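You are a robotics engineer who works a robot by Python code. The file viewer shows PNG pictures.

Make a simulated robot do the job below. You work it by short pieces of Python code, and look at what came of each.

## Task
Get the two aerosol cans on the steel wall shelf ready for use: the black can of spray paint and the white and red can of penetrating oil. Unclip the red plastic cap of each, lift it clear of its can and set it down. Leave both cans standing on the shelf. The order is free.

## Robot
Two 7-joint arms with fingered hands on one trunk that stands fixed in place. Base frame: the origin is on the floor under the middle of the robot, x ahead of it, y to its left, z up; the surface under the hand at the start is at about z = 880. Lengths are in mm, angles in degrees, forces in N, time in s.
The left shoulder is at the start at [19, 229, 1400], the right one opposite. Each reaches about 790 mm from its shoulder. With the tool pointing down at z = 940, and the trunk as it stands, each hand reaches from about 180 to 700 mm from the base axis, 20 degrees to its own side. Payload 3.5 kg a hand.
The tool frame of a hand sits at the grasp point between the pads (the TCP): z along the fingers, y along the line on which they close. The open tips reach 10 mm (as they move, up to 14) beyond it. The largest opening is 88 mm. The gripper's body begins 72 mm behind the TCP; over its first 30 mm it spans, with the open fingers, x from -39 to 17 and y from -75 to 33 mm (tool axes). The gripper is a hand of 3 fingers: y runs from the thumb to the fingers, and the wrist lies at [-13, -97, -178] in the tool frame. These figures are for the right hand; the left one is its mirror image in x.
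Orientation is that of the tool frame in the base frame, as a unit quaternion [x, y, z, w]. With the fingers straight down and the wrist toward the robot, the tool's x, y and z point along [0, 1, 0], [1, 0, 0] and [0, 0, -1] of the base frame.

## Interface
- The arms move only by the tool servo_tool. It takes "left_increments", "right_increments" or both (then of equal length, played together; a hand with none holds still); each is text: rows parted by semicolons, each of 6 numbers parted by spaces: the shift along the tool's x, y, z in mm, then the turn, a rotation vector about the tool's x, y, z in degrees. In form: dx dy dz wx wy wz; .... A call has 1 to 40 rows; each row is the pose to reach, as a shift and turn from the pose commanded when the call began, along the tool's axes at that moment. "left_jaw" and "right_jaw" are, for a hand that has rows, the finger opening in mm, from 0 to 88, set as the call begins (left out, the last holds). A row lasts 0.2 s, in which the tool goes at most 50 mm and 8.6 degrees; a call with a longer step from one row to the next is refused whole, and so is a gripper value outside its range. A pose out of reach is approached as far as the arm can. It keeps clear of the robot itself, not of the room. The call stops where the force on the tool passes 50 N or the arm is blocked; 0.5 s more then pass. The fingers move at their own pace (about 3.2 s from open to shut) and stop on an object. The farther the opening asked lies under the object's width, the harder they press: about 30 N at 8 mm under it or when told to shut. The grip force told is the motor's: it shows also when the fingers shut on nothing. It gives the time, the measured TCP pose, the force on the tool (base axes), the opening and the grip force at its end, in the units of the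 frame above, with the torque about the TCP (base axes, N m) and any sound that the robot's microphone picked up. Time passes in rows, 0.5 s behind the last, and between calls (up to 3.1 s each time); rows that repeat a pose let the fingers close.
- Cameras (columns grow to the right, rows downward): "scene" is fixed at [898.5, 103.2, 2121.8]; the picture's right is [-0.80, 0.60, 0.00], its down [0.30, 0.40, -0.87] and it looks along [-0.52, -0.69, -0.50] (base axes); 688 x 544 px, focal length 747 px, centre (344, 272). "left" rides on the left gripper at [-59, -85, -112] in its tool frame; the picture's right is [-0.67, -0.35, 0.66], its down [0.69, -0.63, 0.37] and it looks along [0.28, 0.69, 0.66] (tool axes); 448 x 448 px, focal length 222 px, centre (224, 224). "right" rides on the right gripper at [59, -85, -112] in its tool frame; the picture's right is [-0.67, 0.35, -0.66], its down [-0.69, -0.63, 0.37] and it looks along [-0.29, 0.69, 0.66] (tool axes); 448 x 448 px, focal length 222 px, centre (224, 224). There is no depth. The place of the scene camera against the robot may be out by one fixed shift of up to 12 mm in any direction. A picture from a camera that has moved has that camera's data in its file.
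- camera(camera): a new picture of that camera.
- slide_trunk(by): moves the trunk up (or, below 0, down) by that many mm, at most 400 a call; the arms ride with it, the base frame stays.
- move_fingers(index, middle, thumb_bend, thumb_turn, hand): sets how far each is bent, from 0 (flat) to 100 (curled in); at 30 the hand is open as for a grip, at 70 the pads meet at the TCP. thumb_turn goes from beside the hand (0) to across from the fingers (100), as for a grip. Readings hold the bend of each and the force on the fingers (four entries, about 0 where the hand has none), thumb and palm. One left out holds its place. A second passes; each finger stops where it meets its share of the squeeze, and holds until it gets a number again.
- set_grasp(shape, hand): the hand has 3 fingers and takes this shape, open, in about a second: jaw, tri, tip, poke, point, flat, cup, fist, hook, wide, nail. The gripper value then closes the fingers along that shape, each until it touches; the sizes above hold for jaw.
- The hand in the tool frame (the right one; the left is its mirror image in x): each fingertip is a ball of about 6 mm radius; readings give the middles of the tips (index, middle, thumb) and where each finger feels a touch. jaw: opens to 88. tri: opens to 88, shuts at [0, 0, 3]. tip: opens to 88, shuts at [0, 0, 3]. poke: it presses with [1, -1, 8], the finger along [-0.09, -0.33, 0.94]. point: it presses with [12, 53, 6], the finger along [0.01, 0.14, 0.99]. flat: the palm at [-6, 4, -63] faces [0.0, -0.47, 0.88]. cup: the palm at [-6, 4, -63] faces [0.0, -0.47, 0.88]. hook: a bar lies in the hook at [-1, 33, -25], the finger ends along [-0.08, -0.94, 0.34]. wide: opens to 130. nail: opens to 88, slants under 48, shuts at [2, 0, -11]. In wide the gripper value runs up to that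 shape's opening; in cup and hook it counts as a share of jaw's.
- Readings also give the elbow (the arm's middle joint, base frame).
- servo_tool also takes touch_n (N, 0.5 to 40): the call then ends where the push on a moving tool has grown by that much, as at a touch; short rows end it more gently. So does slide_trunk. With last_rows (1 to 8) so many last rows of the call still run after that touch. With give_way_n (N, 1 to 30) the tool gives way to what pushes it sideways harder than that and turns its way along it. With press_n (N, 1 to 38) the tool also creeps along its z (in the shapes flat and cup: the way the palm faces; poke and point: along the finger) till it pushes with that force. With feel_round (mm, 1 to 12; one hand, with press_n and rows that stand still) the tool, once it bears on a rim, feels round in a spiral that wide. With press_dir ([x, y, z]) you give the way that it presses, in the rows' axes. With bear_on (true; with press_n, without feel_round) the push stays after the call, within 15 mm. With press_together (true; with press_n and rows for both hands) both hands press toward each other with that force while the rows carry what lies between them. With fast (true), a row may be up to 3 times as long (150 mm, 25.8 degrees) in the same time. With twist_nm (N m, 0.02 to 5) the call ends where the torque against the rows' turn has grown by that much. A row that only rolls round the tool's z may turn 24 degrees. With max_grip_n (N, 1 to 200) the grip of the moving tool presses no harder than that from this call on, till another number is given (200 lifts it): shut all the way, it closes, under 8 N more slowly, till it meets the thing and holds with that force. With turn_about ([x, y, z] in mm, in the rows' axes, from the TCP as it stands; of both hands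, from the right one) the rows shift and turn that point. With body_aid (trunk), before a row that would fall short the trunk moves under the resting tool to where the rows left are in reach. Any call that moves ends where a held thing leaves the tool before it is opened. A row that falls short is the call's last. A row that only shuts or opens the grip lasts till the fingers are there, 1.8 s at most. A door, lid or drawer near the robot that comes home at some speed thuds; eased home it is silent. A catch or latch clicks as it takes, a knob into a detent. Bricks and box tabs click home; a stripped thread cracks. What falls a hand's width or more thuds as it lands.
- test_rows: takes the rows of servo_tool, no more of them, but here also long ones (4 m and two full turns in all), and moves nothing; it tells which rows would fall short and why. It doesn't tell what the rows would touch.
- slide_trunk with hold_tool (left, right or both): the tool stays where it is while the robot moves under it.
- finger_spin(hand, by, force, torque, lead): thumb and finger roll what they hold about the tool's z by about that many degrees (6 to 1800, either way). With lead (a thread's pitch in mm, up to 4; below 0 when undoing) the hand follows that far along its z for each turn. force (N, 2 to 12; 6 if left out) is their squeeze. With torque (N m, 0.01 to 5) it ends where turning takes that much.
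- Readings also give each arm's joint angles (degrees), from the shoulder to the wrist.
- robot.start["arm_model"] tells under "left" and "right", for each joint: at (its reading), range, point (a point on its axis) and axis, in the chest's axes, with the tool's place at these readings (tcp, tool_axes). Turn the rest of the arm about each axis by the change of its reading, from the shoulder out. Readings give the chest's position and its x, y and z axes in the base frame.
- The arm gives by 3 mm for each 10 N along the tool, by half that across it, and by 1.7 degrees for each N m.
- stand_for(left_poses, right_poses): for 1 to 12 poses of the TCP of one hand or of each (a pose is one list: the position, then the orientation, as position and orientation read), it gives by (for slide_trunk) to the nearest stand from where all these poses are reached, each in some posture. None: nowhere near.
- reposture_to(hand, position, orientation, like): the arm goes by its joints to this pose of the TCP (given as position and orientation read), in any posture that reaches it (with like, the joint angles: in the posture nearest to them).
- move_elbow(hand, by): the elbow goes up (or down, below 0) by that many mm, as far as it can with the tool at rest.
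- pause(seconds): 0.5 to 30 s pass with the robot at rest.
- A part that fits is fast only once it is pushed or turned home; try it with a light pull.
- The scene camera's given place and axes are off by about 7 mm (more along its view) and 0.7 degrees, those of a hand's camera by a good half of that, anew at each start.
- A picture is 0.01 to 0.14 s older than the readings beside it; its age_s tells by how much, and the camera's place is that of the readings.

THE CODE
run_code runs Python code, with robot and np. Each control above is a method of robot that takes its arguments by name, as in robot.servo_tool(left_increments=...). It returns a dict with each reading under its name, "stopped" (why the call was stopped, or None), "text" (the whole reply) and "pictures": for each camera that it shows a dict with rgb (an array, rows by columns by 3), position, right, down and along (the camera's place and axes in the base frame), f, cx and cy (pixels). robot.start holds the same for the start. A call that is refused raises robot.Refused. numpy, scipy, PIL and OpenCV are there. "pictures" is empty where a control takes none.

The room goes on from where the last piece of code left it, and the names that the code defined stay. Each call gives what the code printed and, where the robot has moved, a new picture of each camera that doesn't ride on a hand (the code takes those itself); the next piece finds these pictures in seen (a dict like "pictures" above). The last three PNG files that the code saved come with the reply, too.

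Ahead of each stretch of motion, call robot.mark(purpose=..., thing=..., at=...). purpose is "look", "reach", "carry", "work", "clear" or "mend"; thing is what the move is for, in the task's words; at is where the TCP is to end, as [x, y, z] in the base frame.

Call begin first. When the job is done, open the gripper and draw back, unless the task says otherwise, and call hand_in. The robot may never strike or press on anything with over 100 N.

Request:
begin()

```text
The code runs in /workdir/runs/start0.
clock: 0.0
left_position: [342.8, -12.0, 1702.7]
left_orientation: [0.707, 0.707, 0.0, -0.001]
left_contact_force: [-0.7, -0.3, -0.3]
left_ft_torque: [0.0, -0.03, 0.01]
left_grip_width: 87.8
left_grip_force: 0.2
left_shape: jaw
left_bend: [30.0, 30.0, 30.0, 97.0]
left_finger forces: [0.0, 0.0, 0.1, 0.1, 0.1, 0.0]
left_fingertips: [[-4.6, 49.2, 2.0], [9.7, 49.4, 2.5], [0.0, -49.6, 0.9]]
left_joint angles: [153.6, 26.0, -78.2, 34.0, 163.9, -146.6, 103.6]
left_elbow: [147.7, 164.2, 1667.1]
right_position: [287.0, -371.2, 1702.8]
right_orientation: [0.707, 0.708, 0.0, 0.0]
right_contact_force: [0.1, 0.3, 0.5]
right_ft_torque: [-0.02, -0.03, 0.0]
right_grip_width: 87.8
right_grip_force: 0.1
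right_shape: jaw
right_bend: [30.0, 30.0, 30.0, 97.0]
right_finger forces: [0.1, 0.1, 0.0, 0.1, 0.0, 0.0]
right_fingertips: [[5.3, 48.1, 1.4], [-8.8, 50.3, 2.9], [-0.1, -50.3, 1.3]]
right_joint angles: [158.0, 19.8, 90.0, 62.2, 4.4, 152.7, 60.5]
right_elbow: [132.5, -185.5, 1678.6]
trunk travel left (down, up): [-436.0, 18.0]
chest position: [-28.4, -1.4, 1362.4]
chest axes: [[1.0, 0.0, -0.0024], [0.0, 1.0, 0.0008], [0.0024, -0.0008, 1.0]]
at 0 s; pictures: scene
```

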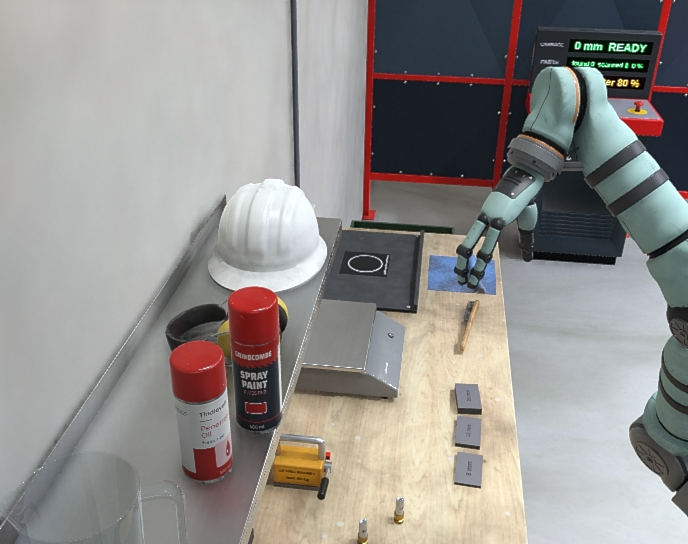

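```python
from PIL import Image
import json
s=robot.start
for k,v in s.items():
    if k not in('pictures',): print(k,':',v)
def info(p):
    return {k:(v if k!='rgb' else v.shape) for k,v in p.items()}
for k,p in s['pictures'].items(): print(k,info(p))
P={}
for c in ['scene','left','right']:
    r=robot.camera(camera=c)
    P[c]=r['pictures'][c]
    print(c,info(P[c]))
Image.fromarray(P['scene']['rgb']).resize((1376,1088),Image.LANCZOS).save('scene.png')
Image.fromarray(P['left']['rgb']).resize((896,896),Image.LANCZOS).save('left.png')
Image.fromarray(P['right']['rgb']).resize((896,896),Image.LANCZOS).save('right.png')
```

```text
stopped : None
text : clock: 0.0
left_position: [342.8, -12.0, 1702.7]
left_orientation: [0.707, 0.707, 0.0, -0.001]
left_contact_force: [-0.7, -0.3, -0.3]
left_ft_torque: [0.0, -0.03, 0.01]
left_grip_width: 87.8
left_grip_force: 0.2
left_shape: jaw
left_bend: [30.0, 30.0, 30.0, 97.0]
left_finger forces: [0.0, 0.0, 0.1, 0.1, 0.1, 0.0]
left_fingertips: [[-4.6, 49.2, 2.0], [9.7, 49.4, 2.5], [0.0, -49.6, 0.9]]
left_joint angles: [153.6, 26.0, -78.2, 34.0, 163.9, -146.6, 103.6]
left_elbow: [147.7, 164.2, 1667.1]
right_position: [287.0, -371.2, 1702.8]
right_orientation: [0.707, 0.708, 0.0, 0.0]
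right_contact_force: [0.1, 0.3, 0.5]
right_ft_torque: [-0.02, -0.03, 0.0]
right_grip_width: 87.8
right_grip_force: 0.1
right_shape: jaw
right_bend: [30.0, 30.0, 30.0, 97.0]
right_finger forces: [0.1, 0.1, 0.0, 0.1, 0.0, 0.0]
right_fingertips: [[5.3, 48.1, 1.4], [-8.8, 50.3, 2.9], [-0.1, -50.3, 1.3]]
right_joint angles: [158.0, 19.8, 90.0, 62.2, 4.4, 152.7, 60.5]
right_elbow: [132.5, -185.5, 1678.6]
trunk travel left (down, up): [-436.0, 18.0]
chest position: [-28.4, -1.4, 1362.4]
chest axes: [[1.0, 0.0, -0.0024], [0.0, 1.0, 0.0008], [0.0024, -0.0008, 1.0]]
clock : 0.0
left_position : [342.8, -12.0, 1702.7]
left_orientation : [0.707, 0.707, 0.0, -0.001]
left_contact_force : [-0.7, -0.3, -0.3]
left_ft_torque : [0.0, -0.03, 0.01]
left_grip_width : 87.8
left_grip_force : 0.2
left_shape : jaw
left_bend : [30.0, 30.0, 30.0, 97.0]
left_finger forces : [0.0, 0.0, 0.1, 0.1, 0.1, 0.0]
left_fingertips : [[-4.6, 49.2, 2.0], [9.7, 49.4, 2.5], [0.0, -49.6, 0.9]]
left_joint angles : [153.6, 26.0, -78.2, 34.0, 163.9, -146.6, 103.6]
left_elbow : [147.7, 164.2, 1667.1]
right_position : [287.0, -371.2, 1702.8]
right_orientation : [0.707, 0.708, 0.0, 0.0]
right_contact_force : [0.1, 0.3, 0.5]
right_ft_torque : [-0.02, -0.03, 0.0]
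right_grip_width : 87.8
right_grip_force : 0.1
right_shape : jaw
right_bend : [30.0, 30.0, 30.0, 97.0]
right_finger forces : [0.1, 0.1, 0.0, 0.1, 0.0, 0.0]
right_fingertips : [[5.3, 48.1, 1.4], [-8.8, 50.3, 2.9], [-0.1, -50.3, 1.3]]
right_joint angles : [158.0, 19.8, 90.0, 62.2, 4.4, 152.7, 60.5]
right_elbow : [132.5, -185.5, 1678.6]
trunk travel left (down, up) : [-436.0, 18.0]
chest position : [-28.4, -1.4, 1362.4]
chest axes : [[1.0, 0.0, -0.0024], [0.0, 1.0, 0.0008], [0.0024, -0.0008, 1.0]]
arm_model : {'left': {'at': [153.59, 26.01, -78.15, 34.04, 163.86, -146.61, 103.61], 'range': [[-66.0, 170.0], [-23.0, 147.0], [-147.0, 147.0], [2.0, 144.0], [-164.0, 164.0], [-164.0, 164.0], [-172.0, 172.0]], 'point': [[38.6, 174.1, 1.0], [47.5, 230.4, 37.1], [87.1, 220.1, 117.6], [176.2, 167.4, 303.5], [213.3, 129.8, 383.6], [271.3, 3.6, 519.6], [304.6, 3.6, 475.8]], 'axis': [[0.0003, -0.9556, -0.2947], [-0.896, -0.1311, 0.4242], [-0.4387, 0.1142, -0.8913], [0.891, -0.0738, -0.448], [-0.2981, 0.6492, -0.6998], [-0.9726, 0.2039, -0.1113], [-0.605, 0.0014, 0.7962]], 'slides': [False, False, False, False, False, False, False], 'tcp': [368.9, -9.3, 342.2], 'tool_axes': [[0.0003, 1.0, -0.0016], [1.0, -0.0003, 0.0041], [0.004, -0.0016, -1.0]]}, 'right': {'at': [157.95, 19.76, 90.04, 62.2, 4.38, 152.68, 60.54], 'range': [[-66.0, 170.0], [-23.0, 147.0], [-147.0, 147.0], [2.0, 144.0], [-164.0, 164.0], [-164.0, 164.0], [-172.0, 172.0]], 'point': [[38.6, -171.9, 1.3], [46.1, -227.9, 38.0], [79.9, -207.0, 119.2], [158.3, -186.1, 315.8], [182.7, -235.5, 394.4], [213.8, -380.7, 519.8], [247.0, -380.8, 476.0]], 'axis': [[-0.0003, -0.9551, 0.2963], [0.9272, -0.1112, -0.3576], [0.3741, 0.2315, 0.898], [0.9272, -0.1105, -0.3578], [0.16, -0.747, 0.6453], [0.903, -0.4256, 0.0585], [0.6047, -0.0016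, -0.7964]], 'slides': [False, False, False, False, False, False, False], 'tcp': [311.3, -368.4, 342.3], 'tool_axes': [[-0.0002, 1.0, -0.0021], [1.0, 0.0002, 0.0037], [0.0037, -0.0021, -1.0]]}}
scene {'position': array([ 898.5,  103.2, 2121.8]), 'right': array([-0.7984,  0.6021,  0.    ]), 'down': array([ 0.2987,  0.3961, -0.8683]), 'along': array([-0.5228, -0.6933, -0.4961]), 'f': 747.3, 'cx': 344.0, 'cy': 272.0, 'age_s': 0.06, 'rgb': (544, 688, 3)}
right {'position': array([ 201.1, -312.6, 1813.8]), 'right': array([ 0.3485, -0.6689,  0.6566]), 'down': array([-0.6285, -0.6864, -0.3657]), 'along': array([ 0.6954, -0.2852, -0.6597]), 'f': 222.2, 'cx': 224.0, 'cy': 224.0, 'age_s': 0.03, 'rgb': (448, 448, 3)}
left {'position': array([ 258.4,  -70.9, 1812.3]), 'right': array([-0.3478, -0.6693, -0.6565]), 'down': array([-0.6283,  0.6861, -0.3667]), 'along': array([ 0.6959,  0.285 , -0.6592]), 'f': 222.2, 'cx': 224.0, 'cy': 224.0, 'age_s': 0.04, 'rgb': (448, 448, 3)}
scene {'position': array([ 898.5,  103.2, 2121.8]), 'right': array([-0.7984,  0.6021,  0.    ]), 'down': array([ 0.2987,  0.3961, -0.8683]), 'along': array([-0.5228, -0.6933, -0.4961]), 'f': 747.3, 'cx': 344.0, 'cy': 272.0, 'age_s': 0.06, 'rgb': (544, 688, 3)}
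left {'position': array([ 258.4,  -70.9, 1812.3]), 'right': array([-0.3478, -0.6693, -0.6565]), 'down': array([-0.6283,  0.6861, -0.3667]), 'along': array([ 0.6959,  0.285 , -0.6592]), 'f': 222.2, 'cx': 224.0, 'cy': 224.0, 'age_s': 0.04, 'rgb': (448, 448, 3)}
right {'position': array([ 201.1, -312.6, 1813.8]), 'right': array([ 0.3485, -0.6689,  0.6566]), 'down': array([-0.6285, -0.6864, -0.3657]), 'along': array([ 0.6954, -0.2852, -0.6597]), 'f': 222.2, 'cx': 224.0, 'cy': 224.0, 'age_s': 0.03, 'rgb': (448, 448, 3)}
at 0 s; pictures: scene.png, left.png, right.png
```

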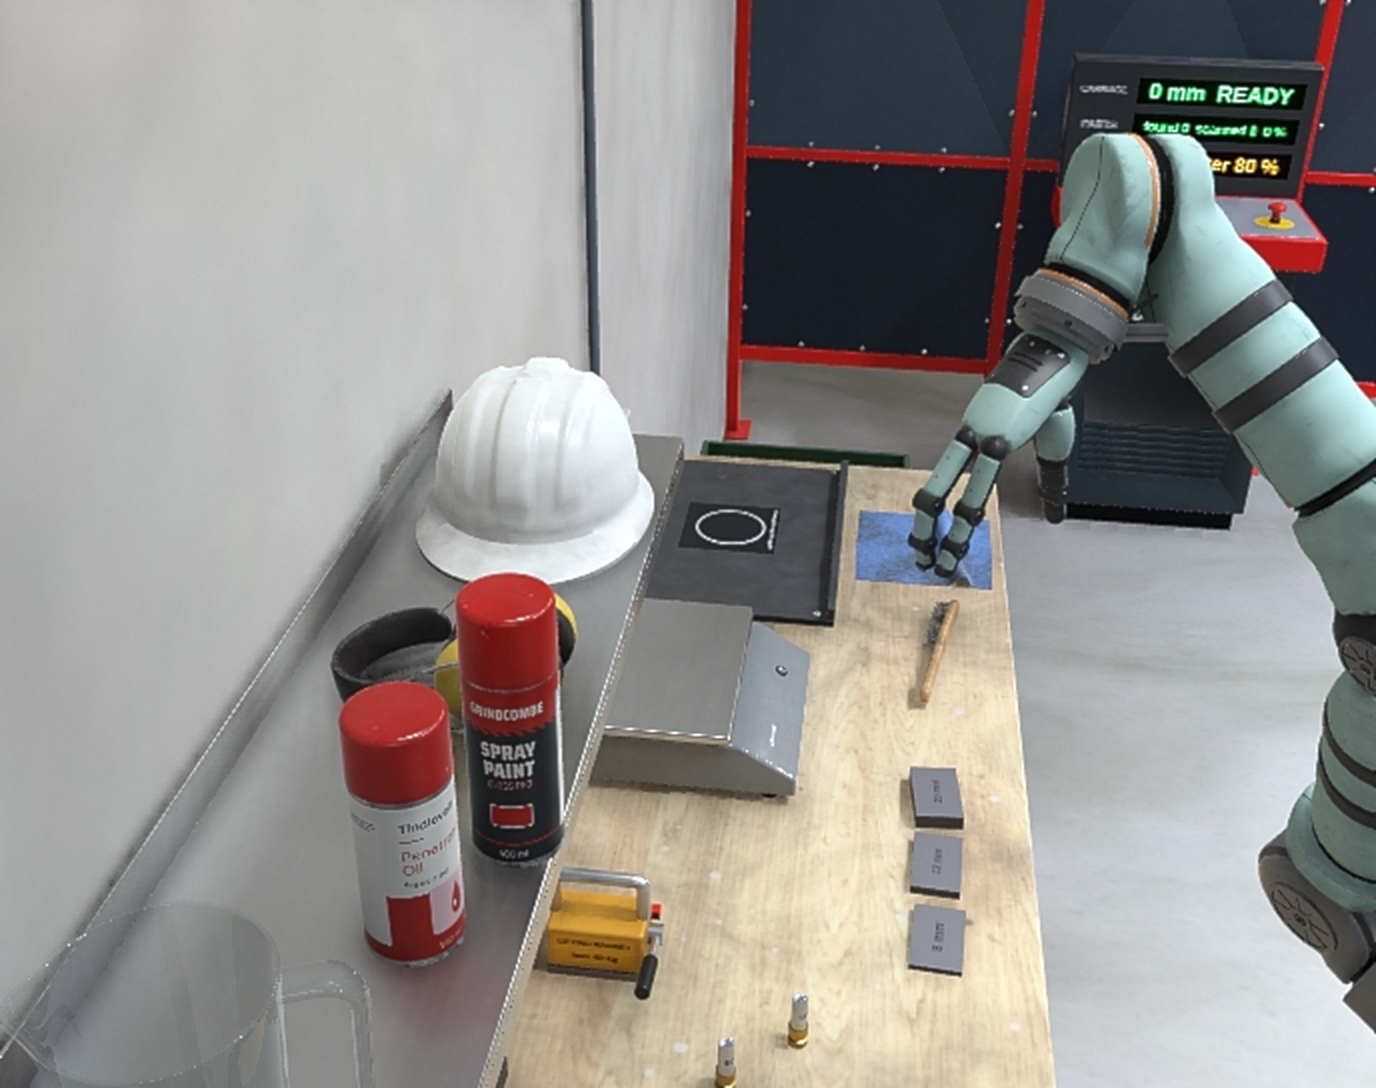

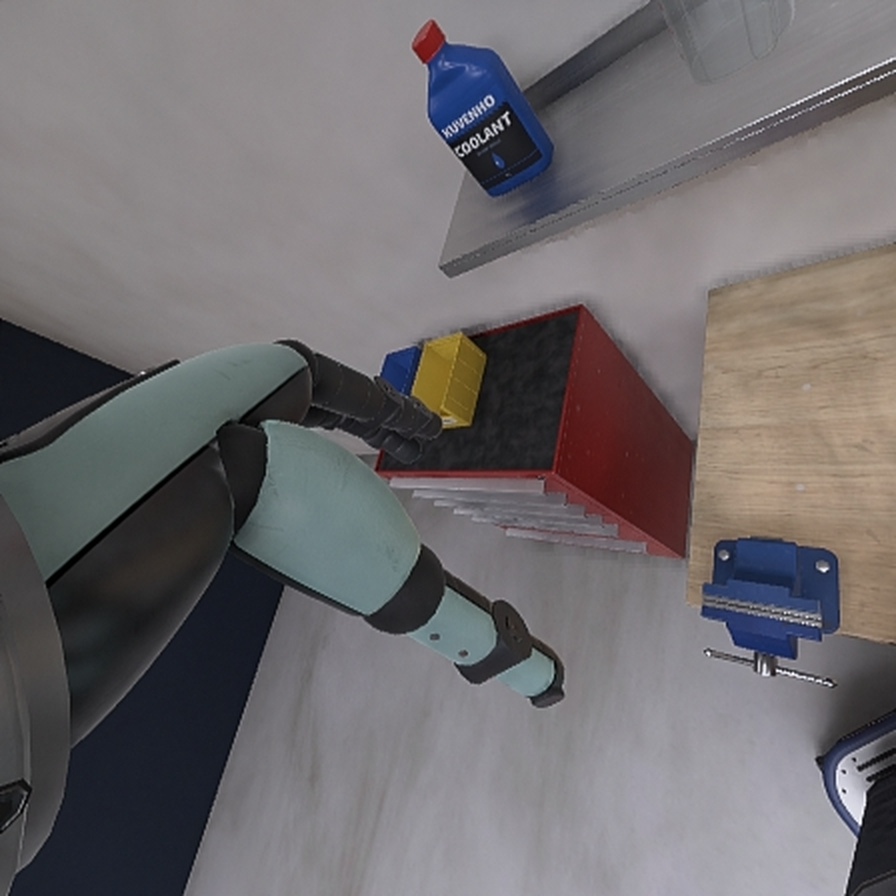

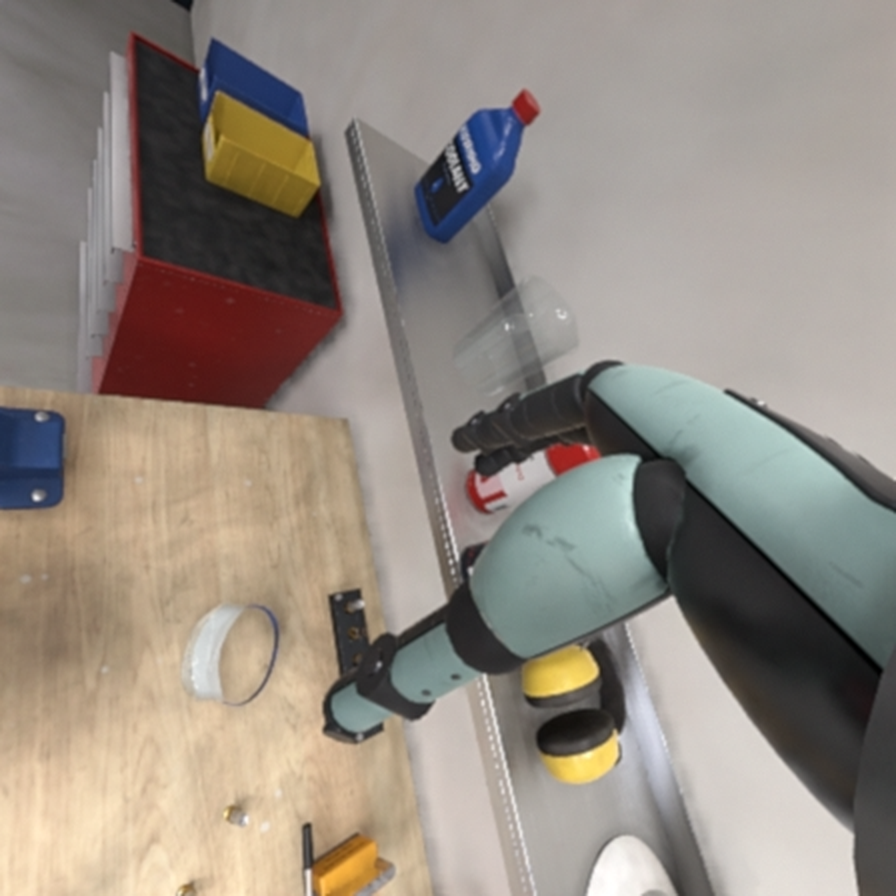

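```python
import cv2
from scipy.spatial.transform import Rotation as Rot
from scipy.optimize import least_squares
def ray(p,u,v):
    d=p['along']+p['right']*(u-p['cx'])/p['f']+p['down']*(v-p['cy'])/p['f']
    return np.array(p['position'],float),d/np.linalg.norm(d)
def proj(p,X):
    X=np.asarray(X,float)-p['position']
    z=X@p['along']
    return np.stack([p['cx']+p['f']*(X@p['right'])/z,p['cy']+p['f']*(X@p['down'])/z],-1)
def onz(p,u,v,z):
    o,d=ray(p,u,v); return o+d*(z-o[2])/d[2]
def tri(obs):
    A=np.zeros((3,3));b=np.zeros(3)
    for p,u,v in obs:
        o,d=ray(p,u,v);M=np.eye(3)-np.outer(d,d);A+=M;b+=M@o
    X=np.linalg.solve(A,b)
    return X,[np.round(proj(p,X)-[u,v],1) for p,u,v in obs]
def crop(p,x0,y0,x1,y1,k,name,grid=10,pts=None):
    im=p['rgb'][y0:y1,x0:x1]
    im=cv2.resize(im,None,fx=k,fy=k,interpolation=cv2.INTER_CUBIC)
    im=np.ascontiguousarray(im)
    if grid:
        for x in range((x0//grid+1)*grid,x1,grid):
            X=int((x-x0)*k);cv2.line(im,(X,0),(X,8),(255,255,0),1)
            if x%(2*grid)==0: cv2.putText(im,str(x),(X-12,20),0,0.4,(255,255,0),1)
        for y in range((y0//grid+1)*grid,y1,grid):
            Y=int((y-y0)*k);cv2.line(im,(0,Y),(8,Y),(255,255,0),1)
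            if y%(2*grid)==0: cv2.putText(im,str(y),(10,Y+4),0,0.4,(255,255,0),1)
    if pts is not None:
        for (u,v) in pts:
            if np.isfinite(u) and abs(u)<5000 and abs(v)<5000: cv2.circle(im,(int(round((u-x0)*k)),int(round((v-y0)*k))),1,(0,255,0),-1)
    Image.fromarray(im).save(name)
P0=dict(P)
crop(P['scene'],150,270,320,500,5,'a.png')
crop(P['right'],200,190,340,410,5,'b.png')
```

```text
at 0 s; pictures: a.png, b.png
```

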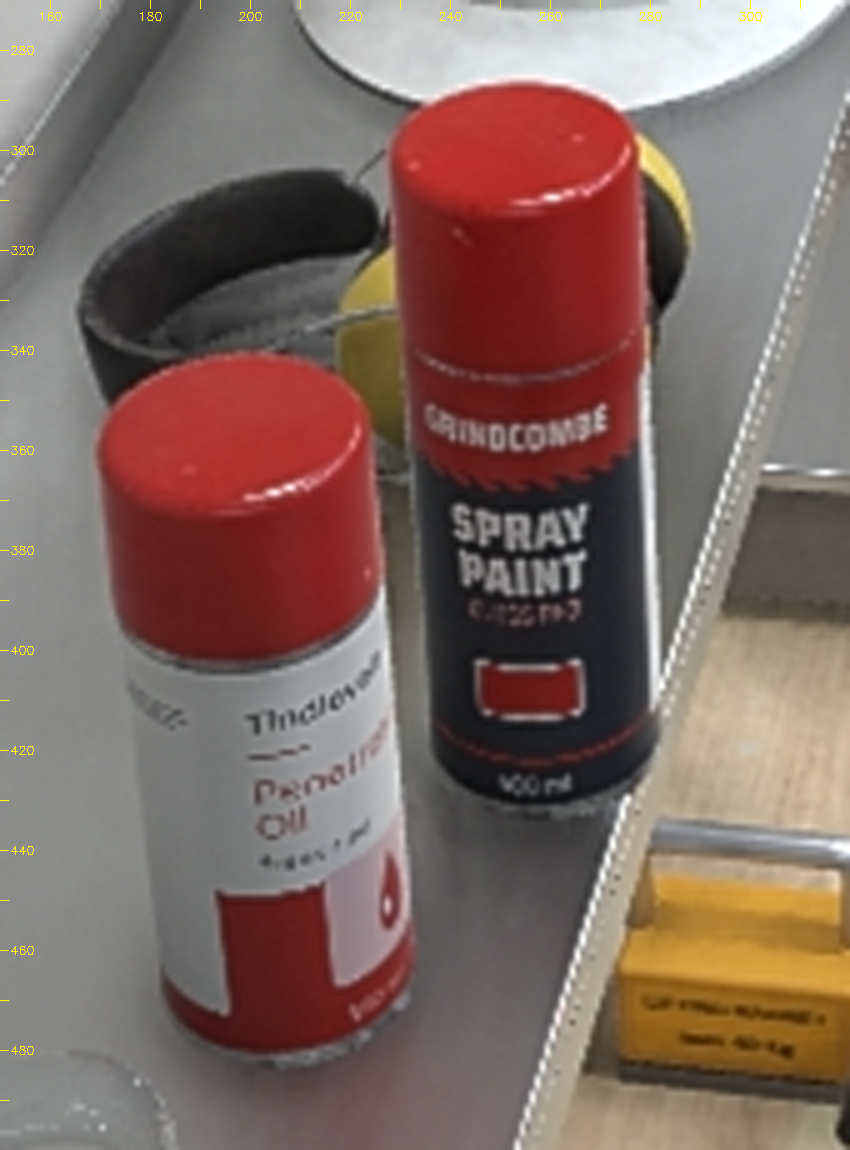

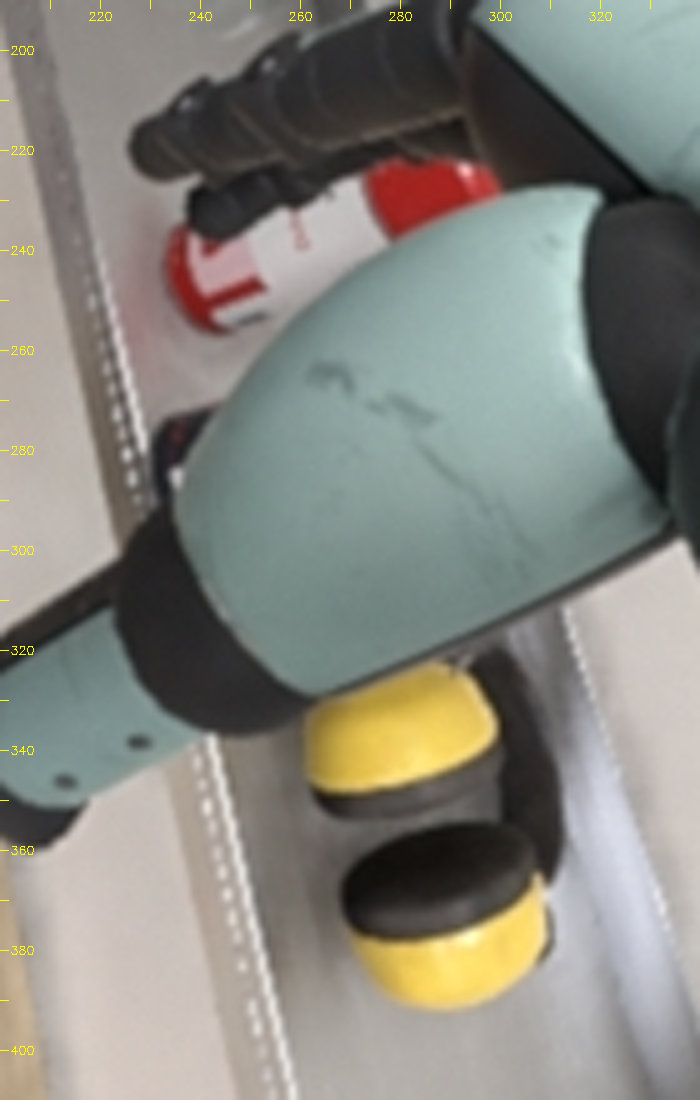

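```python
np.set_printoptions(precision=1,suppress=True,linewidth=150)
S=P0['scene'];R=P0['right'];L=P0['left']
print(tri([(S,215,446.5),(R,252,245)]))
print(tri([(S,217,467),(R,241,249.5)]))
print('nozzle',tri([(S,363,521),(R,122,410)]))
# shelf front edge as intersection of planes
def plane(p,a,b):
    o,d1=ray(p,*a);o,d2=ray(p,*b);n=np.cross(d1,d2);n/=np.linalg.norm(n);return n,n@o
def hit(p,u,v,pl):
    o,d=ray(p,u,v);return o+d*(pl[1]-pl[0]@o)/(pl[0]@d)
pl=plane(R,(220,250),(259,408))
for uv in [(254,495),(285,400),(319,291),(341,220)]: print('edge',hit(S,*uv,pl))
for z in [1300,1340,1360,1380]:
    print(z,[onz(S,*uv,z) for uv in [(254,495),(319,291)]],[onz(R,*uv,z) for uv in [(220,250),(259,408),(177,60)]],[onz(L,*uv,z) for uv in [(220,133),(447,32)]])
```

```text
(array([ 598.6, -566.8, 1456.7]), [array([0.2, 0.3]), array([0.2, 0. ])])
(array([ 597.7, -567.5, 1418.2]), [array([1. , 1.5]), array([0.9, 0.1])])
nozzle (array([ 213.5, -720.4,  913.4]), [array([6. , 4.4]), array([ 4.9, -0.1])])
edge [ 568.2 -530.6 1382.7]
edge [ 434.3 -661.3 1389.3]
edge [ 214.3 -881.9 1396.1]
edge [    5.7 -1091.7  1402. ]
1300 [array([ 531.2, -601.5, 1300. ]), array([  123.8, -1012.3,  1300. ])] [array([ 643.9, -566.9, 1300. ]), array([ 338.6, -886.1, 1300. ]), array([1256.1,   40.1, 1300. ])] [array([1247. ,  -54.3, 1300. ]), array([ 713.7, -572.1, 1300. ])]
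1340 [array([ 549.1, -567.2, 1340. ]), array([ 161.5, -958. , 1340. ])] [array([ 609.4, -547.1, 1340. ]), array([ 327.9, -841.5, 1340. ]), array([1174. ,   12.6, 1340. ])] [array([1169.8,  -55.6, 1340. ]), array([ 678.1, -533. , 1340. ])]
1360 [array([ 558. , -550.1, 1360. ]), array([ 180.3, -930.9, 1360. ])] [array([ 592.2, -537.2, 1360. ]), array([ 322.5, -819.1, 1360. ]), array([1132.9,   -1.1, 1360. ])] [array([1131.2,  -56.3, 1360. ]), array([ 660.4, -513.4, 1360. ])]
1380 [array([ 567. , -532.9, 1380. ]), array([ 199.2, -903.7, 1380. ])] [array([ 574.9, -527.3, 1380. ]), array([ 317.2, -796.8, 1380. ]), array([1091.9,  -14.8, 1380. ])] [array([1092.6,  -56.9, 1380. ]), array([ 642.6, -493.9, 1380. ])]
at 0 s; pictures: none, as the robot has not moved
```

```python
def Rside(az,pitch=0,hand='right',roll=0):
    # tool z at azimuth az, pitched down by pitch; index finger on top
    a=np.radians(az);p=np.radians(pitch)
    z=np.array([np.cos(a)*np.cos(p),np.sin(a)*np.cos(p),-np.sin(p)])
    y=np.array([np.sin(a),-np.cos(a),0.])
    if hand=='left': y=-y
    x=np.cross(y,z)
    return Rot.from_matrix(np.stack([x,y,z],1))*Rot.from_euler('z',roll,degrees=True)
def pose(p,R): return [float(x) for x in p]+[float(x) for x in R.as_quat()]
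for az in [-90,-70,-45]:
    r=robot.stand_for(left_poses=[pose([600,-590,1460],Rside(az,0,'left'))]); print('L',az,r['text'])
for az in [-60,-45,-30,-15,0]:
    r=robot.stand_for(right_poses=[pose([610,-600,1460],Rside(az,0))]); print('R',az,r['text'])
for x,y in [(450,-250),(500,-350),(520,-420),(550,-480)]:
    r=robot.stand_for(left_poses=[pose([x,y,1450],Rside(-80,0,'left'))]); print('L',x,y,r['text'])
print([onz(S,*uv,880) for uv in [(500,235),(527,543),(345,230)]])
print([onz(L,*uv,880) for uv in [(355,145),(344,302),(447,322),(385,300)]])
print([onz(R,*uv,880) for uv in [(173,210),(215,447),(0,193),(115,327),(30,230)]])
```

```text
L -90 by: None
L -70 by: None
L -45 by: None
R -60 by: None
R -45 by: None
R -30 by: 0.0
R -15 by: 0.0
R 0 by: 0.0
L 450 -250 by: 0.0
L 500 -350 by: 0.0
L 520 -420 by: None
L 550 -480 by: None
[array([-1031.6, -1506.2,   880. ]), array([ -35.5, -512.7,  880. ]), array([ -602.5, -1881.1,   880. ])]
[array([ 985.4, -430.8,  880. ]), array([493. ,  63.2, 880. ]), array([ 302.3, -123.9,  880. ]), array([427.8, -45.2, 880. ])]
[array([ 977.9, -417.5,  880. ]), array([  245.9, -1152.1,   880. ]), array([518.4,  43.8, 880. ]), array([ 390.2, -535.8,  880. ]), array([ 482.2, -102. ,  880. ])]
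at 0 s; pictures: scene
```

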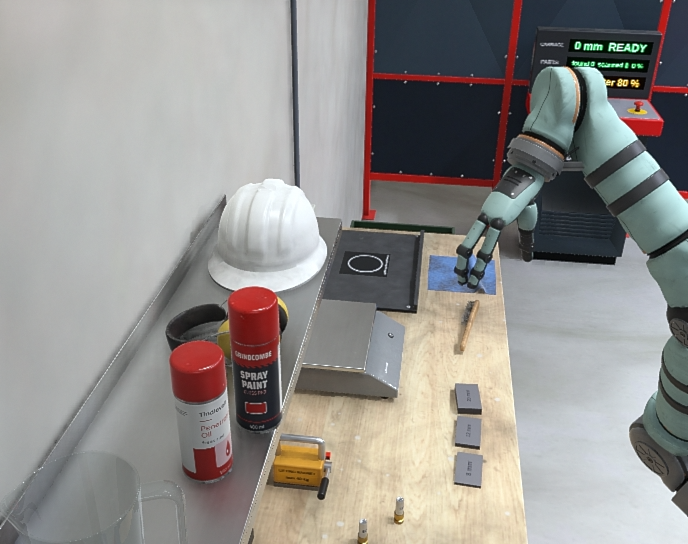

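```python
def handpose(r,h): return np.array(r[h+'_position'],float),Rot.from_quat(r[h+'_orientation'])
def tips(r,h):
    p,Rr=handpose(r,h); return p+Rr.apply(np.array(r[h+'_fingertips']))
print(proj(S,tips(s,'right')),proj(R,tips(s,'right')),proj(L,tips(s,'left')))
crop(S,440,200,570,300,8,'a.png',pts=proj(S,tips(s,'right')))
crop(R,140,190,300,390,5,'b.png',pts=proj(R,tips(s,'right')))
crop(L,150,180,310,380,5,'c.png',pts=proj(L,tips(s,'left')))
```

```text
[[495.1 281.9]
 [484.2 278.5]
 [549.2 254.5]] [[234.4 216. ]
 [244.8 226.7]
 [181.7 337.5]] [[212.4 217. ]
 [201.6 228.9]
 [264.9 339.3]]
at 0 s; pictures: a.png, b.png, c.png
```

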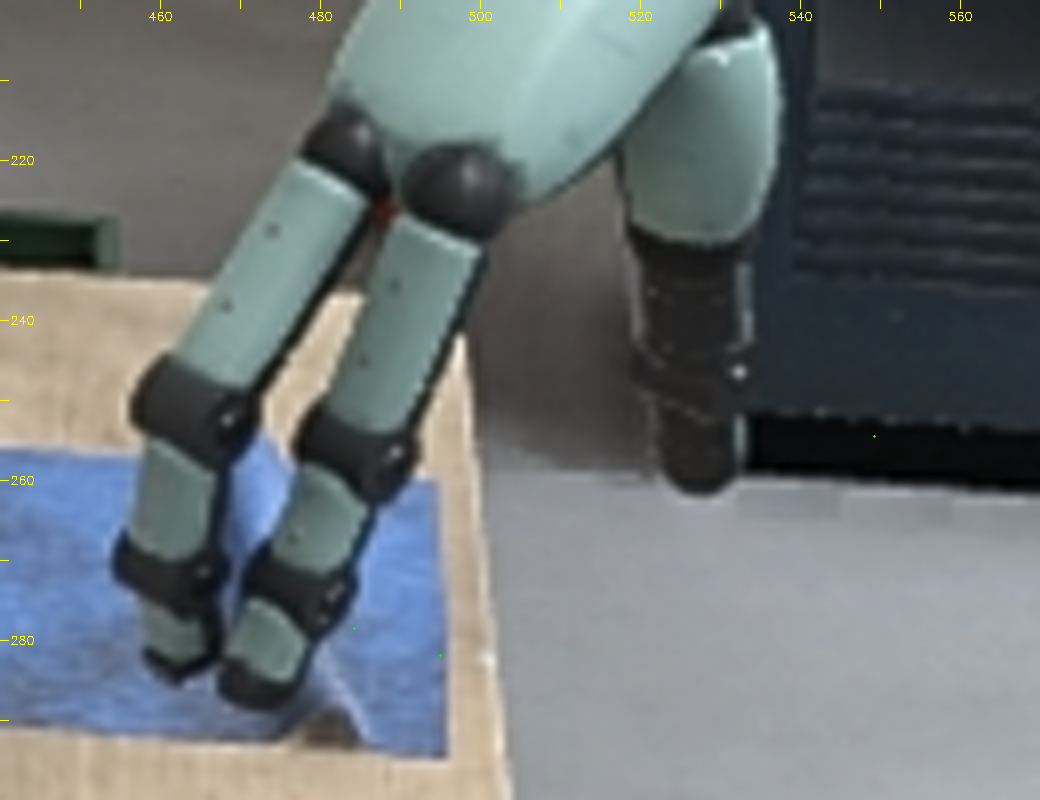

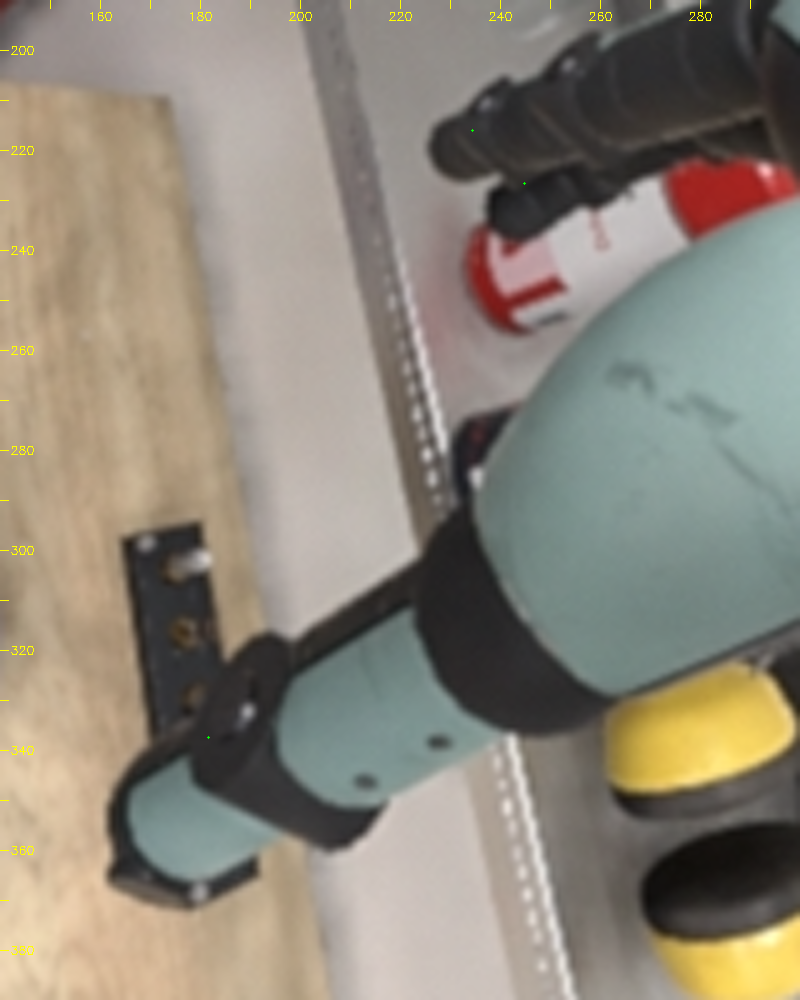

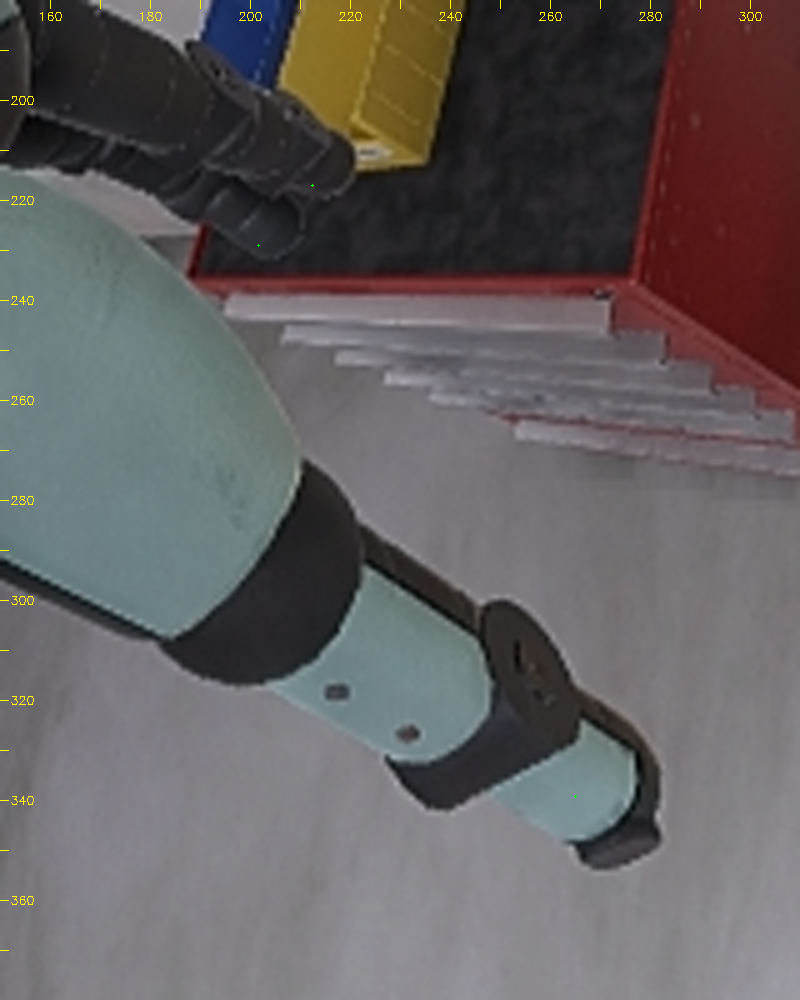

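```python
def corr(p,c):
    # c: shift(3) and turn(3, deg) in the camera's own axes
    M=np.stack([p['right'],p['down'],p['along']],1)
    U,_,Vt=np.linalg.svd(M);M=U@Vt
    M2=M@Rot.from_rotvec(np.radians(c[3:6])).as_matrix()
    q=dict(p);q['position']=p['position']+M@c[:3];q['right'],q['down'],q['along']=M2.T
    return q
TH=np.linspace(0,2*np.pi,181)
def circ(x,y,z,r): return np.stack([x+r*np.cos(TH),y+r*np.sin(TH),np.full_like(TH,z)],1)
def dcirc(p,uv,x,y,z,r):
    Q=proj(p,circ(x,y,z,r));A=Q[:-1];B=Q[1:];d=B-A
    t=np.clip(((uv-A)*d).sum(1)/(d*d).sum(1),0,1);E=uv-(A+t[:,None]*d);n=np.linalg.norm(E,axis=1);i=n.argmin()
    return n[i]*np.sign(d[i,0]*E[i,1]-d[i,1]*E[i,0])
def dside(p,uv,x,y,r):
    o,d=ray(p,*uv);w=np.array([x,y])-o[:2];h=np.linalg.norm(d[:2]);e=d[:2]/h
    return (abs(e[0]*w[1]-e[1]*w[0])-r)/((w@e)/h*(d@p['along']))*p['f']
def dline(p,uv,ang,dist,z):
    n=np.array([np.cos(np.radians(ang)),np.sin(np.radians(ang)),0]);t=np.array([-n[1],n[0],0])
    o,d=ray(p,*uv);m=np.cross(n*dist+[0,0,z]-o,t);m/=np.linalg.norm(m);return m@d*p['f']
PIC={'S0':('scene',S),'R0':('right',R),'L0':('left',L)}
par=dict(scene=np.zeros(6),right=np.zeros(6),left=np.zeros(6),
  oil=np.array([600,-590,32.5,1510,1560.]),paint=np.array([510,-640,32.5,1540,1590.]),zs=np.array([1385.]),
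  ang=np.array([-45.]),edge=np.array([780,1385.]),bench=np.array([300.,980,880]))
OBS=[]
T=tips(s,'right');TL=tips(s,'left')
for X,uv in zip(T,[(473,283),(462.5,279.8),(527.5,256.5)]): OBS.append(('known','S0',uv,X,1.0))
for X,uv,sg in zip(T,[(233.2,219.5),(244,230.8),(179,354)],[1.5,1.5,3]): OBS.append(('known','R0',uv,X,sg))
for X,uv,sg in zip(TL,[(214,212.5),(204,224.5),(267,336)],[1.5,1.5,3]): OBS.append(('known','L0',uv,X,sg))
def addpt(name,obs,sg=1.0):
    par['p_'+name]=tri([(PIC[k][1],*uv) for k,uv in obs])[0]
    for k,uv in obs: OBS.append(('pt',k,uv,'p_'+name,sg))
addpt('lab1',[('S0',(215,446.5)),('R0',(252,245))])
addpt('lab2',[('S0',(217,467)),('R0',(241,249.5))])
addpt('bc',[('L0',(354.5,145)),('R0',(173.5,209.5))])
addpt('sc',[('L0',(219.5,133)),('R0',(177,59))],1.5)
addpt('cool',[('L0',(214.5,20)),('R0',(263,53))],1.5)
addpt('cab1',[('L0',(291.5,152.5)),('R0',(171,157))],1.5)
addpt('cab2',[('L0',(277,238)),('R0',(68,128))],1.5)
for uv in [(228.6,310),(231,343),(236.4,418),(278.3,310),(281.7,400)]: OBS.append(('side','S0',uv,'paint',.7))
for uv in [(170,365),(173.5,392),(182.3,465),(225,360),(227,385),(232.6,456)]: OBS.append(('side','S0',uv,'oil',.7))
OBS+= [('top','S0',(253,286.4),'paint',.7),('seam','S0',(254,345.6),'paint',.7),('base','S0',(259,432.4),'paint',1),
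       ('top','S0',(197,340.4),'oil',.7),('seam','S0',(200,402.3),'oil',.7),('base','S0',(208,482.8),'oil',1)]
for k,uv in [('S0',(254,495)),('S0',(285,400)),('S0',(319,291)),('R0',(220,250)),('R0',(259,408))]: OBS.append(('edge',k,uv,None,1.5))
for k,uv in [('S0',(498,237)),('S0',(527,543)),('L0',(447,322))]: OBS.append(('bfront',k,uv,None,1.5))
for k,uv in [('R0',(173.5,209.5)),('R0',(206,388)),('L0',(354.5,145))]: OBS.append(('bback',k,uv,None,1.5))
def resid(q):
    cams={k:corr(p,q[c]) for k,(c,p) in PIC.items()};r=[]
    for kind,k,uv,w,sg in OBS:
        p=cams[k];uv=np.array(uv,float)
        if kind=='known': e=proj(p,w)-uv
        elif kind=='pt': e=proj(p,q[w])-uv
        elif kind=='side': e=dside(p,uv,*q[w][:3])
        elif kind=='top': e=dcirc(p,uv,q[w][0],q[w][1],q[w][4]-0.7,q[w][2]-1.8)
        elif kind=='seam': e=dcirc(p,uv,q[w][0],q[w][1],q[w][3],q[w][2])
        elif kind=='base': e=dcirc(p,uv,q[w][0],q[w][1],q['zs'][0],q[w][2]-.5)
        elif kind=='edge': e=dline(p,uv,q['ang'][0],*q['edge'])
        elif kind=='bfront': e=dline(p,uv,q['ang'][0],q['bench'][0],q['bench'][2])
        elif kind=='bback': e=dline(p,uv,q['ang'][0],q['bench'][1],q['bench'][2])
        r+=list(np.atleast_1d(e)/sg)
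    r+=list(q['scene']/[8,8,10,.6,.6,.6])+list(q['right']/[3,3,4,.35,.35,.35])+list(q['left']/[3,3,4,.35,.35,.35])
    r.append((q['bench'][2]-880)/6)
    return np.array(r)
def fit():
    ks=list(par);n=np.cumsum([0]+[len(par[k]) for k in ks])
    un=lambda x:{k:x[n[i]:n[i+1]] for i,k in enumerate(ks)}
    o=least_squares(lambda x:resid(un(x)),np.concatenate([par[k] for k in ks]),loss='soft_l1',f_scale=2)
    par.update(un(o.x));sd=un(np.sqrt(np.diag(np.linalg.pinv(o.jac.T@o.jac))))
    for k in ks: print(k,np.round(par[k],2).tolist(),'+-',sd[k])
    print('res',o.fun)
fit()
```

```text
scene [7.0, 4.27, -2.46, 0.42, 1.11, -0.0] +- [5.5 5.5 8.8 0.4 0.4 0.2]
right [1.8, -2.83, 6.62, 0.22, -0.48, 0.33] +- [1.2 1.2 2.5 0.3 0.3 0.3]
left [-1.16, 2.79, 1.38, -0.12, -0.09, -0.05] +- [1.2 1.2 2.4 0.3 0.3 0.3]
oil [679.77, -355.98, 22.26, 1727.69, 1760.25] +- [3.5 2.4 0.4 1.5 1.4]
paint [608.25, -383.19, 22.08, 1738.42, 1774.98] +- [2.7 2.  0.4 1.4 1.4]
zs [1637.94] +- [1.9]
ang [-45.59] +- [0.4]
edge [740.58, 1422.25] +- [4.2 8.3]
bench [300.74, 988.6, 879.3] +- [4.6 9.  5.9]
p_lab1 [581.31, -545.25, 1468.73] +- [3.4 3.5 4.3]
p_lab2 [580.84, -545.92, 1432.92] +- [3.5 3.6 4.6]
p_bc [942.84, -402.11, 933.63] +- [28.6 10.1 35.3]
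p_sc [967.88, -52.59, 1444.78] +- [26.9  6.5 13.7]
p_cool [949.4, -235.42, 1653.44] +- [21.3  4.1  5.7]
p_cab1 [1102.14, -212.88, 1022.59] +- [44.3  6.6 40.3]
p_cab2 [802.44, 93.74, 1017.75] +- [25.9 14.2 35.8]
res [ 0.4  0.5  0.3  0.4 -0.1  0.   0.7  0.4  0.9  0.1 -0.3 -0.9  0.1  0.4 -0.5  0.4  0.3 -0.4 -0.4 -0.6 -1.9 -0.2 -0.2 -0.3 -0.9 -0.1  0.2  0.3  0.3
 -0.3 -0.  -0.  -0.   0.  -0.1 -0.1 -0.2  0.1 -0.  -0.  -0.   0.  -0.2 -0.3 -0.2  0.2 -0.4 -0.1  0.5  0.1 -0.1 -0.2 -0.3  0.6  0.3  0.1 -0.4 -0.
  0.   0.   0.   0.   0.   0.2 -0.3  0.1 -0.8  0.9 -0.5  0.7 -0.6 -0.8  0.3  0.4  0.9  0.5 -0.2  0.7  1.8 -0.   0.6 -0.9  1.7  0.6 -1.4  1.  -0.4
  0.9  0.3 -0.3 -0.3 -0.2 -0.1]
at 0 s; pictures: none, as the robot has not moved
```

```python
OBS+=[('base','R0',(232.8,244),'oil',1.5),('base','R0',(241,256),'oil',1.5),('side','R0',(250,255),'oil',1.5),('side','R0',(280,222),'oil',1.5),('seam','R0',(274.5,231),'oil',1.5),('side','R0',(238,272.7),'paint',1.5)]
par['oil']=np.array([600,-570,32.5,1530,1580.]);par['paint']=np.array([510,-620,32.5,1550,1600.]);par['zs']=np.array([1405.])
fit()
Sc=corr(S,par['scene']);Rc=corr(R,par['right']);Lc=corr(L,par['left'])
zs=par['zs'][0]
print('muff',onz(Rc,280,338,zs+40),onz(Rc,290,378,zs+40),'jug',onz(Rc,245,185,zs),onz(Lc,360,30,zs),onz(Sc,80,495,zs+150),'helmet',onz(Rc,313,418,zs))
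```

```text
scene [7.74, 3.81, -1.27, 0.38, 1.07, -0.04] +- [5.5 5.4 8.7 0.4 0.4 0.2]
right [1.56, -3.18, 5.79, 0.13, -0.37, 0.23] +- [1.1 1.2 2.6 0.3 0.3 0.3]
left [-1.18, 2.8, 1.36, -0.12, -0.09, -0.06] +- [1.1 1.2 2.4 0.3 0.3 0.3]
oil [589.77, -549.52, 31.4, 1564.55, 1610.08] +- [3.3 3.5 0.5 3.1 2.9]
paint [489.41, -586.86, 31.17, 1580.88, 1631.73] +- [2.9 3.9 0.6 3.2 2.9]
zs [1438.35] +- [4.4]
ang [-45.54] +- [0.4]
edge [739.35, 1424.79] +- [4.1 8.2]
bench [300.52, 990.27, 879.33] +- [4.5 8.8 5.9]
p_lab1 [580.82, -545.24, 1468.38] +- [3.4 3.5 4.3]
p_lab2 [580.37, -545.99, 1432.62] +- [3.4 3.6 4.6]
p_bc [949.54, -405.52, 925.2] +- [28.8 10.  35.5]
p_sc [970.56, -52.58, 1443.1] +- [26.9  6.6 13.8]
p_cool [950.06, -235.6, 1653.31] +- [21.2  4.1  5.6]
p_cab1 [1109.7, -214.31, 1015.46] +- [44.7  6.5 40.7]
p_cab2 [807.56, 95.25, 1009.8] +- [26.  14.3 36.2]
res [ 0.4  0.4  0.2  0.3 -0.  -0.1  0.6  0.5  0.7  0.1 -0.3 -1.1  0.1  0.4 -0.5  0.4  0.3 -0.4 -0.5 -0.7 -2.5 -0.3 -0.3 -0.5 -1.4 -0.2  0.2  0.3  0.3
 -0.2  0.   0.   0.  -0.  -0.1 -0.1 -0.2  0.1 -0.  -0.  -0.   0.  -0.2 -0.3 -0.2  0.2 -0.4 -0.1  0.5  0.1 -0.1 -0.1 -0.2  0.7  0.3  0.2 -0.3  0.
  0.  -0.4  0.  -0.2  0.3  0.2 -0.3  0.1 -0.9  0.9 -0.5  0.6 -0.6 -0.8  0.4  0.3  1.1 -0.5 -1.5 -3.7  0.7  0.9  1.   0.5 -0.1  0.6  1.8 -0.1  0.5
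 -1.1  1.4  0.4 -1.1  0.7 -0.4  0.9  0.3 -0.3 -0.2 -0.2 -0.1]
muff [ 430.8 -700.9 1478.4] [ 374.6 -751.6 1478.4] jug [ 791.4 -468.4 1438.4] [ 777.5 -429.9 1438.4] [ 772.3 -442.2 1588.4] helmet [ 355.2 -904.1 1438.4]
at 0 s; pictures: none, as the robot has not moved
```

```python
def dcirc(p,uv,x,y,z,r,half=0):
    a0=np.arctan2(p['position'][1]-y,p['position'][0]-x)
    th=TH if half==0 else a0+(0 if half>0 else np.pi)+np.linspace(-1.65,1.65,91)
    Q=proj(p,np.stack([x+r*np.cos(th),y+r*np.sin(th),np.full_like(th,z)],1));A=Q[:-1];B=Q[1:];d=B-A
    t=np.clip(((uv-A)*d).sum(1)/(d*d).sum(1),0,1);E=uv-(A+t[:,None]*d);n=np.linalg.norm(E,axis=1);i=n.argmin()
    return n[i]*np.sign(d[i,0]*E[i,1]-d[i,1]*E[i,0])
def resid(q):
    cams={k:corr(p,q[c]) for k,(c,p) in PIC.items()};r=[]
    for kind,k,uv,w,sg in OBS:
        p=cams[k];uv=np.array(uv,float)
        if kind=='known': e=proj(p,w)-uv
        elif kind=='pt': e=proj(p,q[w])-uv
        elif kind=='side': e=dside(p,uv,*q[w][:3])
        elif kind=='top': e=dcirc(p,uv,q[w][0],q[w][1],q[w][4]-0.7,q[w][2]-1.8,-1 if p['position'][2]>q[w][4] else 1)
        elif kind=='seam': e=dcirc(p,uv,q[w][0],q[w][1],q[w][3],q[w][2],1)
        elif kind=='base': e=dcirc(p,uv,q[w][0],q[w][1],q['zs'][0],q[w][2]-.5,1)
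        elif kind=='edge': e=dline(p,uv,q['ang'][0],*q['edge'])
        elif kind=='bfront': e=dline(p,uv,q['ang'][0],q['bench'][0],q['bench'][2])
        elif kind=='bback': e=dline(p,uv,q['ang'][0],q['bench'][1],q['bench'][2])
        r+=list(np.atleast_1d(e)/sg)
    r+=list(q['scene']/[8,8,10,.6,.6,.6])+list(q['right']/[3,3,4,.35,.35,.35])+list(q['left']/[3,3,4,.35,.35,.35])
    r.append((q['bench'][2]-880)/6)
    for k in q:
        if k.startswith('p_lab'): r.append((np.linalg.norm(q[k][:2]-q['oil'][:2])-q['oil'][2])/1)
        if k.startswith('p_pl'): r.append((np.linalg.norm(q[k][:2]-q['paint'][:2])-q['paint'][2])/1)
    return np.array(r)
fit()
Sc=corr(S,par['scene']);Rc=corr(R,par['right']);Lc=corr(L,par['left'])
zs=par['zs'][0]
print('muff',onz(Rc,280,338,zs+40),onz(Rc,290,378,zs+40),'jug',onz(Rc,245,185,zs),onz(Lc,360,30,zs),onz(Sc,80,495,zs+150),'helmet',onz(Rc,313,418,zs))
def canpts(p):
    o=[]
    for w in ['oil','paint']:
        x,y,r,z1,z2=par[w]
        for z in (par['zs'][0],z1,z2): o+=list(proj(p,circ(x,y,z,r)[::4]))
    return o
crop(S,150,270,320,500,5,'a.png',pts=canpts(Sc))
crop(R,200,190,340,410,5,'b.png',pts=canpts(Rc))
crop(S,200,180,370,330,6,'c.png')
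```

```text
scene [9.45, 8.57, -0.69, 0.69, 0.97, -0.05] +- [5.6 6.  8.7 0.4 0.4 0.3]
right [1.61, -3.43, 5.47, 0.05, -0.37, 0.27] +- [1.1 1.2 2.6 0.3 0.3 0.3]
left [-1.19, 2.77, 1.38, -0.13, -0.08, -0.05] +- [1.1 1.2 2.4 0.3 0.3 0.3]
oil [593.58, -540.41, 30.7, 1571.7, 1617.36] +- [3.4 3.6 0.5 3.3 3. ]
paint [491.93, -582.26, 30.92, 1584.89, 1635.55] +- [2.9 3.9 0.6 3.2 3. ]
zs [1445.54] +- [4.5]
ang [-45.46] +- [0.4]
edge [740.07, 1423.61] +- [4.2 8.3]
bench [301.04, 989.99, 879.26] +- [4.6 8.9 5.9]
p_lab1 [572.79, -561.27, 1454.6] +- [3.5 4.1 5.2]
p_lab2 [572.74, -561.35, 1418.94] +- [3.5 4.1 5.5]
p_bc [951.79, -406.66, 921.75] +- [29.3 10.3 36.1]
p_sc [973.03, -52.5, 1441.7] +- [27.2  6.6 13.9]
p_cool [952.18, -236.1, 1652.68] +- [21.3  4.1  5.7]
p_cab1 [1113.1, -214.87, 1011.89] +- [45.4  6.6 41.3]
p_cab2 [808.98, 95.71, 1007.63] +- [26.5 14.4 36.7]
res [ 0.4  0.3  0.2  0.3  0.1  0.1  0.6  0.5  0.6  0.1 -0.2 -1.2  0.1  0.4 -0.6  0.4  0.3 -0.4 -0.5 -1.4 -3.3  7.6 -0.5 -1.1 -2.1  7.   0.2  0.3  0.3
 -0.3  0.   0.   0.  -0.  -0.1 -0.1 -0.2  0.1 -0.  -0.  -0.   0.  -0.2 -0.3 -0.2  0.2 -0.3 -0.1  0.5  0.1 -0.1  0.2  0.1  0.8  0.6  0.5 -0.   0.
 -0.   0.4  0.  -0.5 -1.4  0.  -0.3  0.3 -0.8  0.9 -0.7  0.7 -0.6 -0.7  0.3  0.4  1.7  2.2  1.3 -6.6  2.6 -0.7  1.2  1.1 -0.1  1.2  1.6 -0.1  0.5
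 -1.1  1.4  0.2 -1.   0.8 -0.4  0.9  0.3 -0.4 -0.2 -0.2 -0.1 -1.2 -1.2]
muff [ 425.4 -692.9 1485.5] [ 370.3 -742.5 1485.5] jug [ 779.6 -465.9 1445.5] [ 767.3 -422.8 1445.5] [ 773.5 -433.4 1595.5] helmet [ 351.4 -893.1 1445.5]
at 0 s; pictures: a.png, b.png, c.png
```

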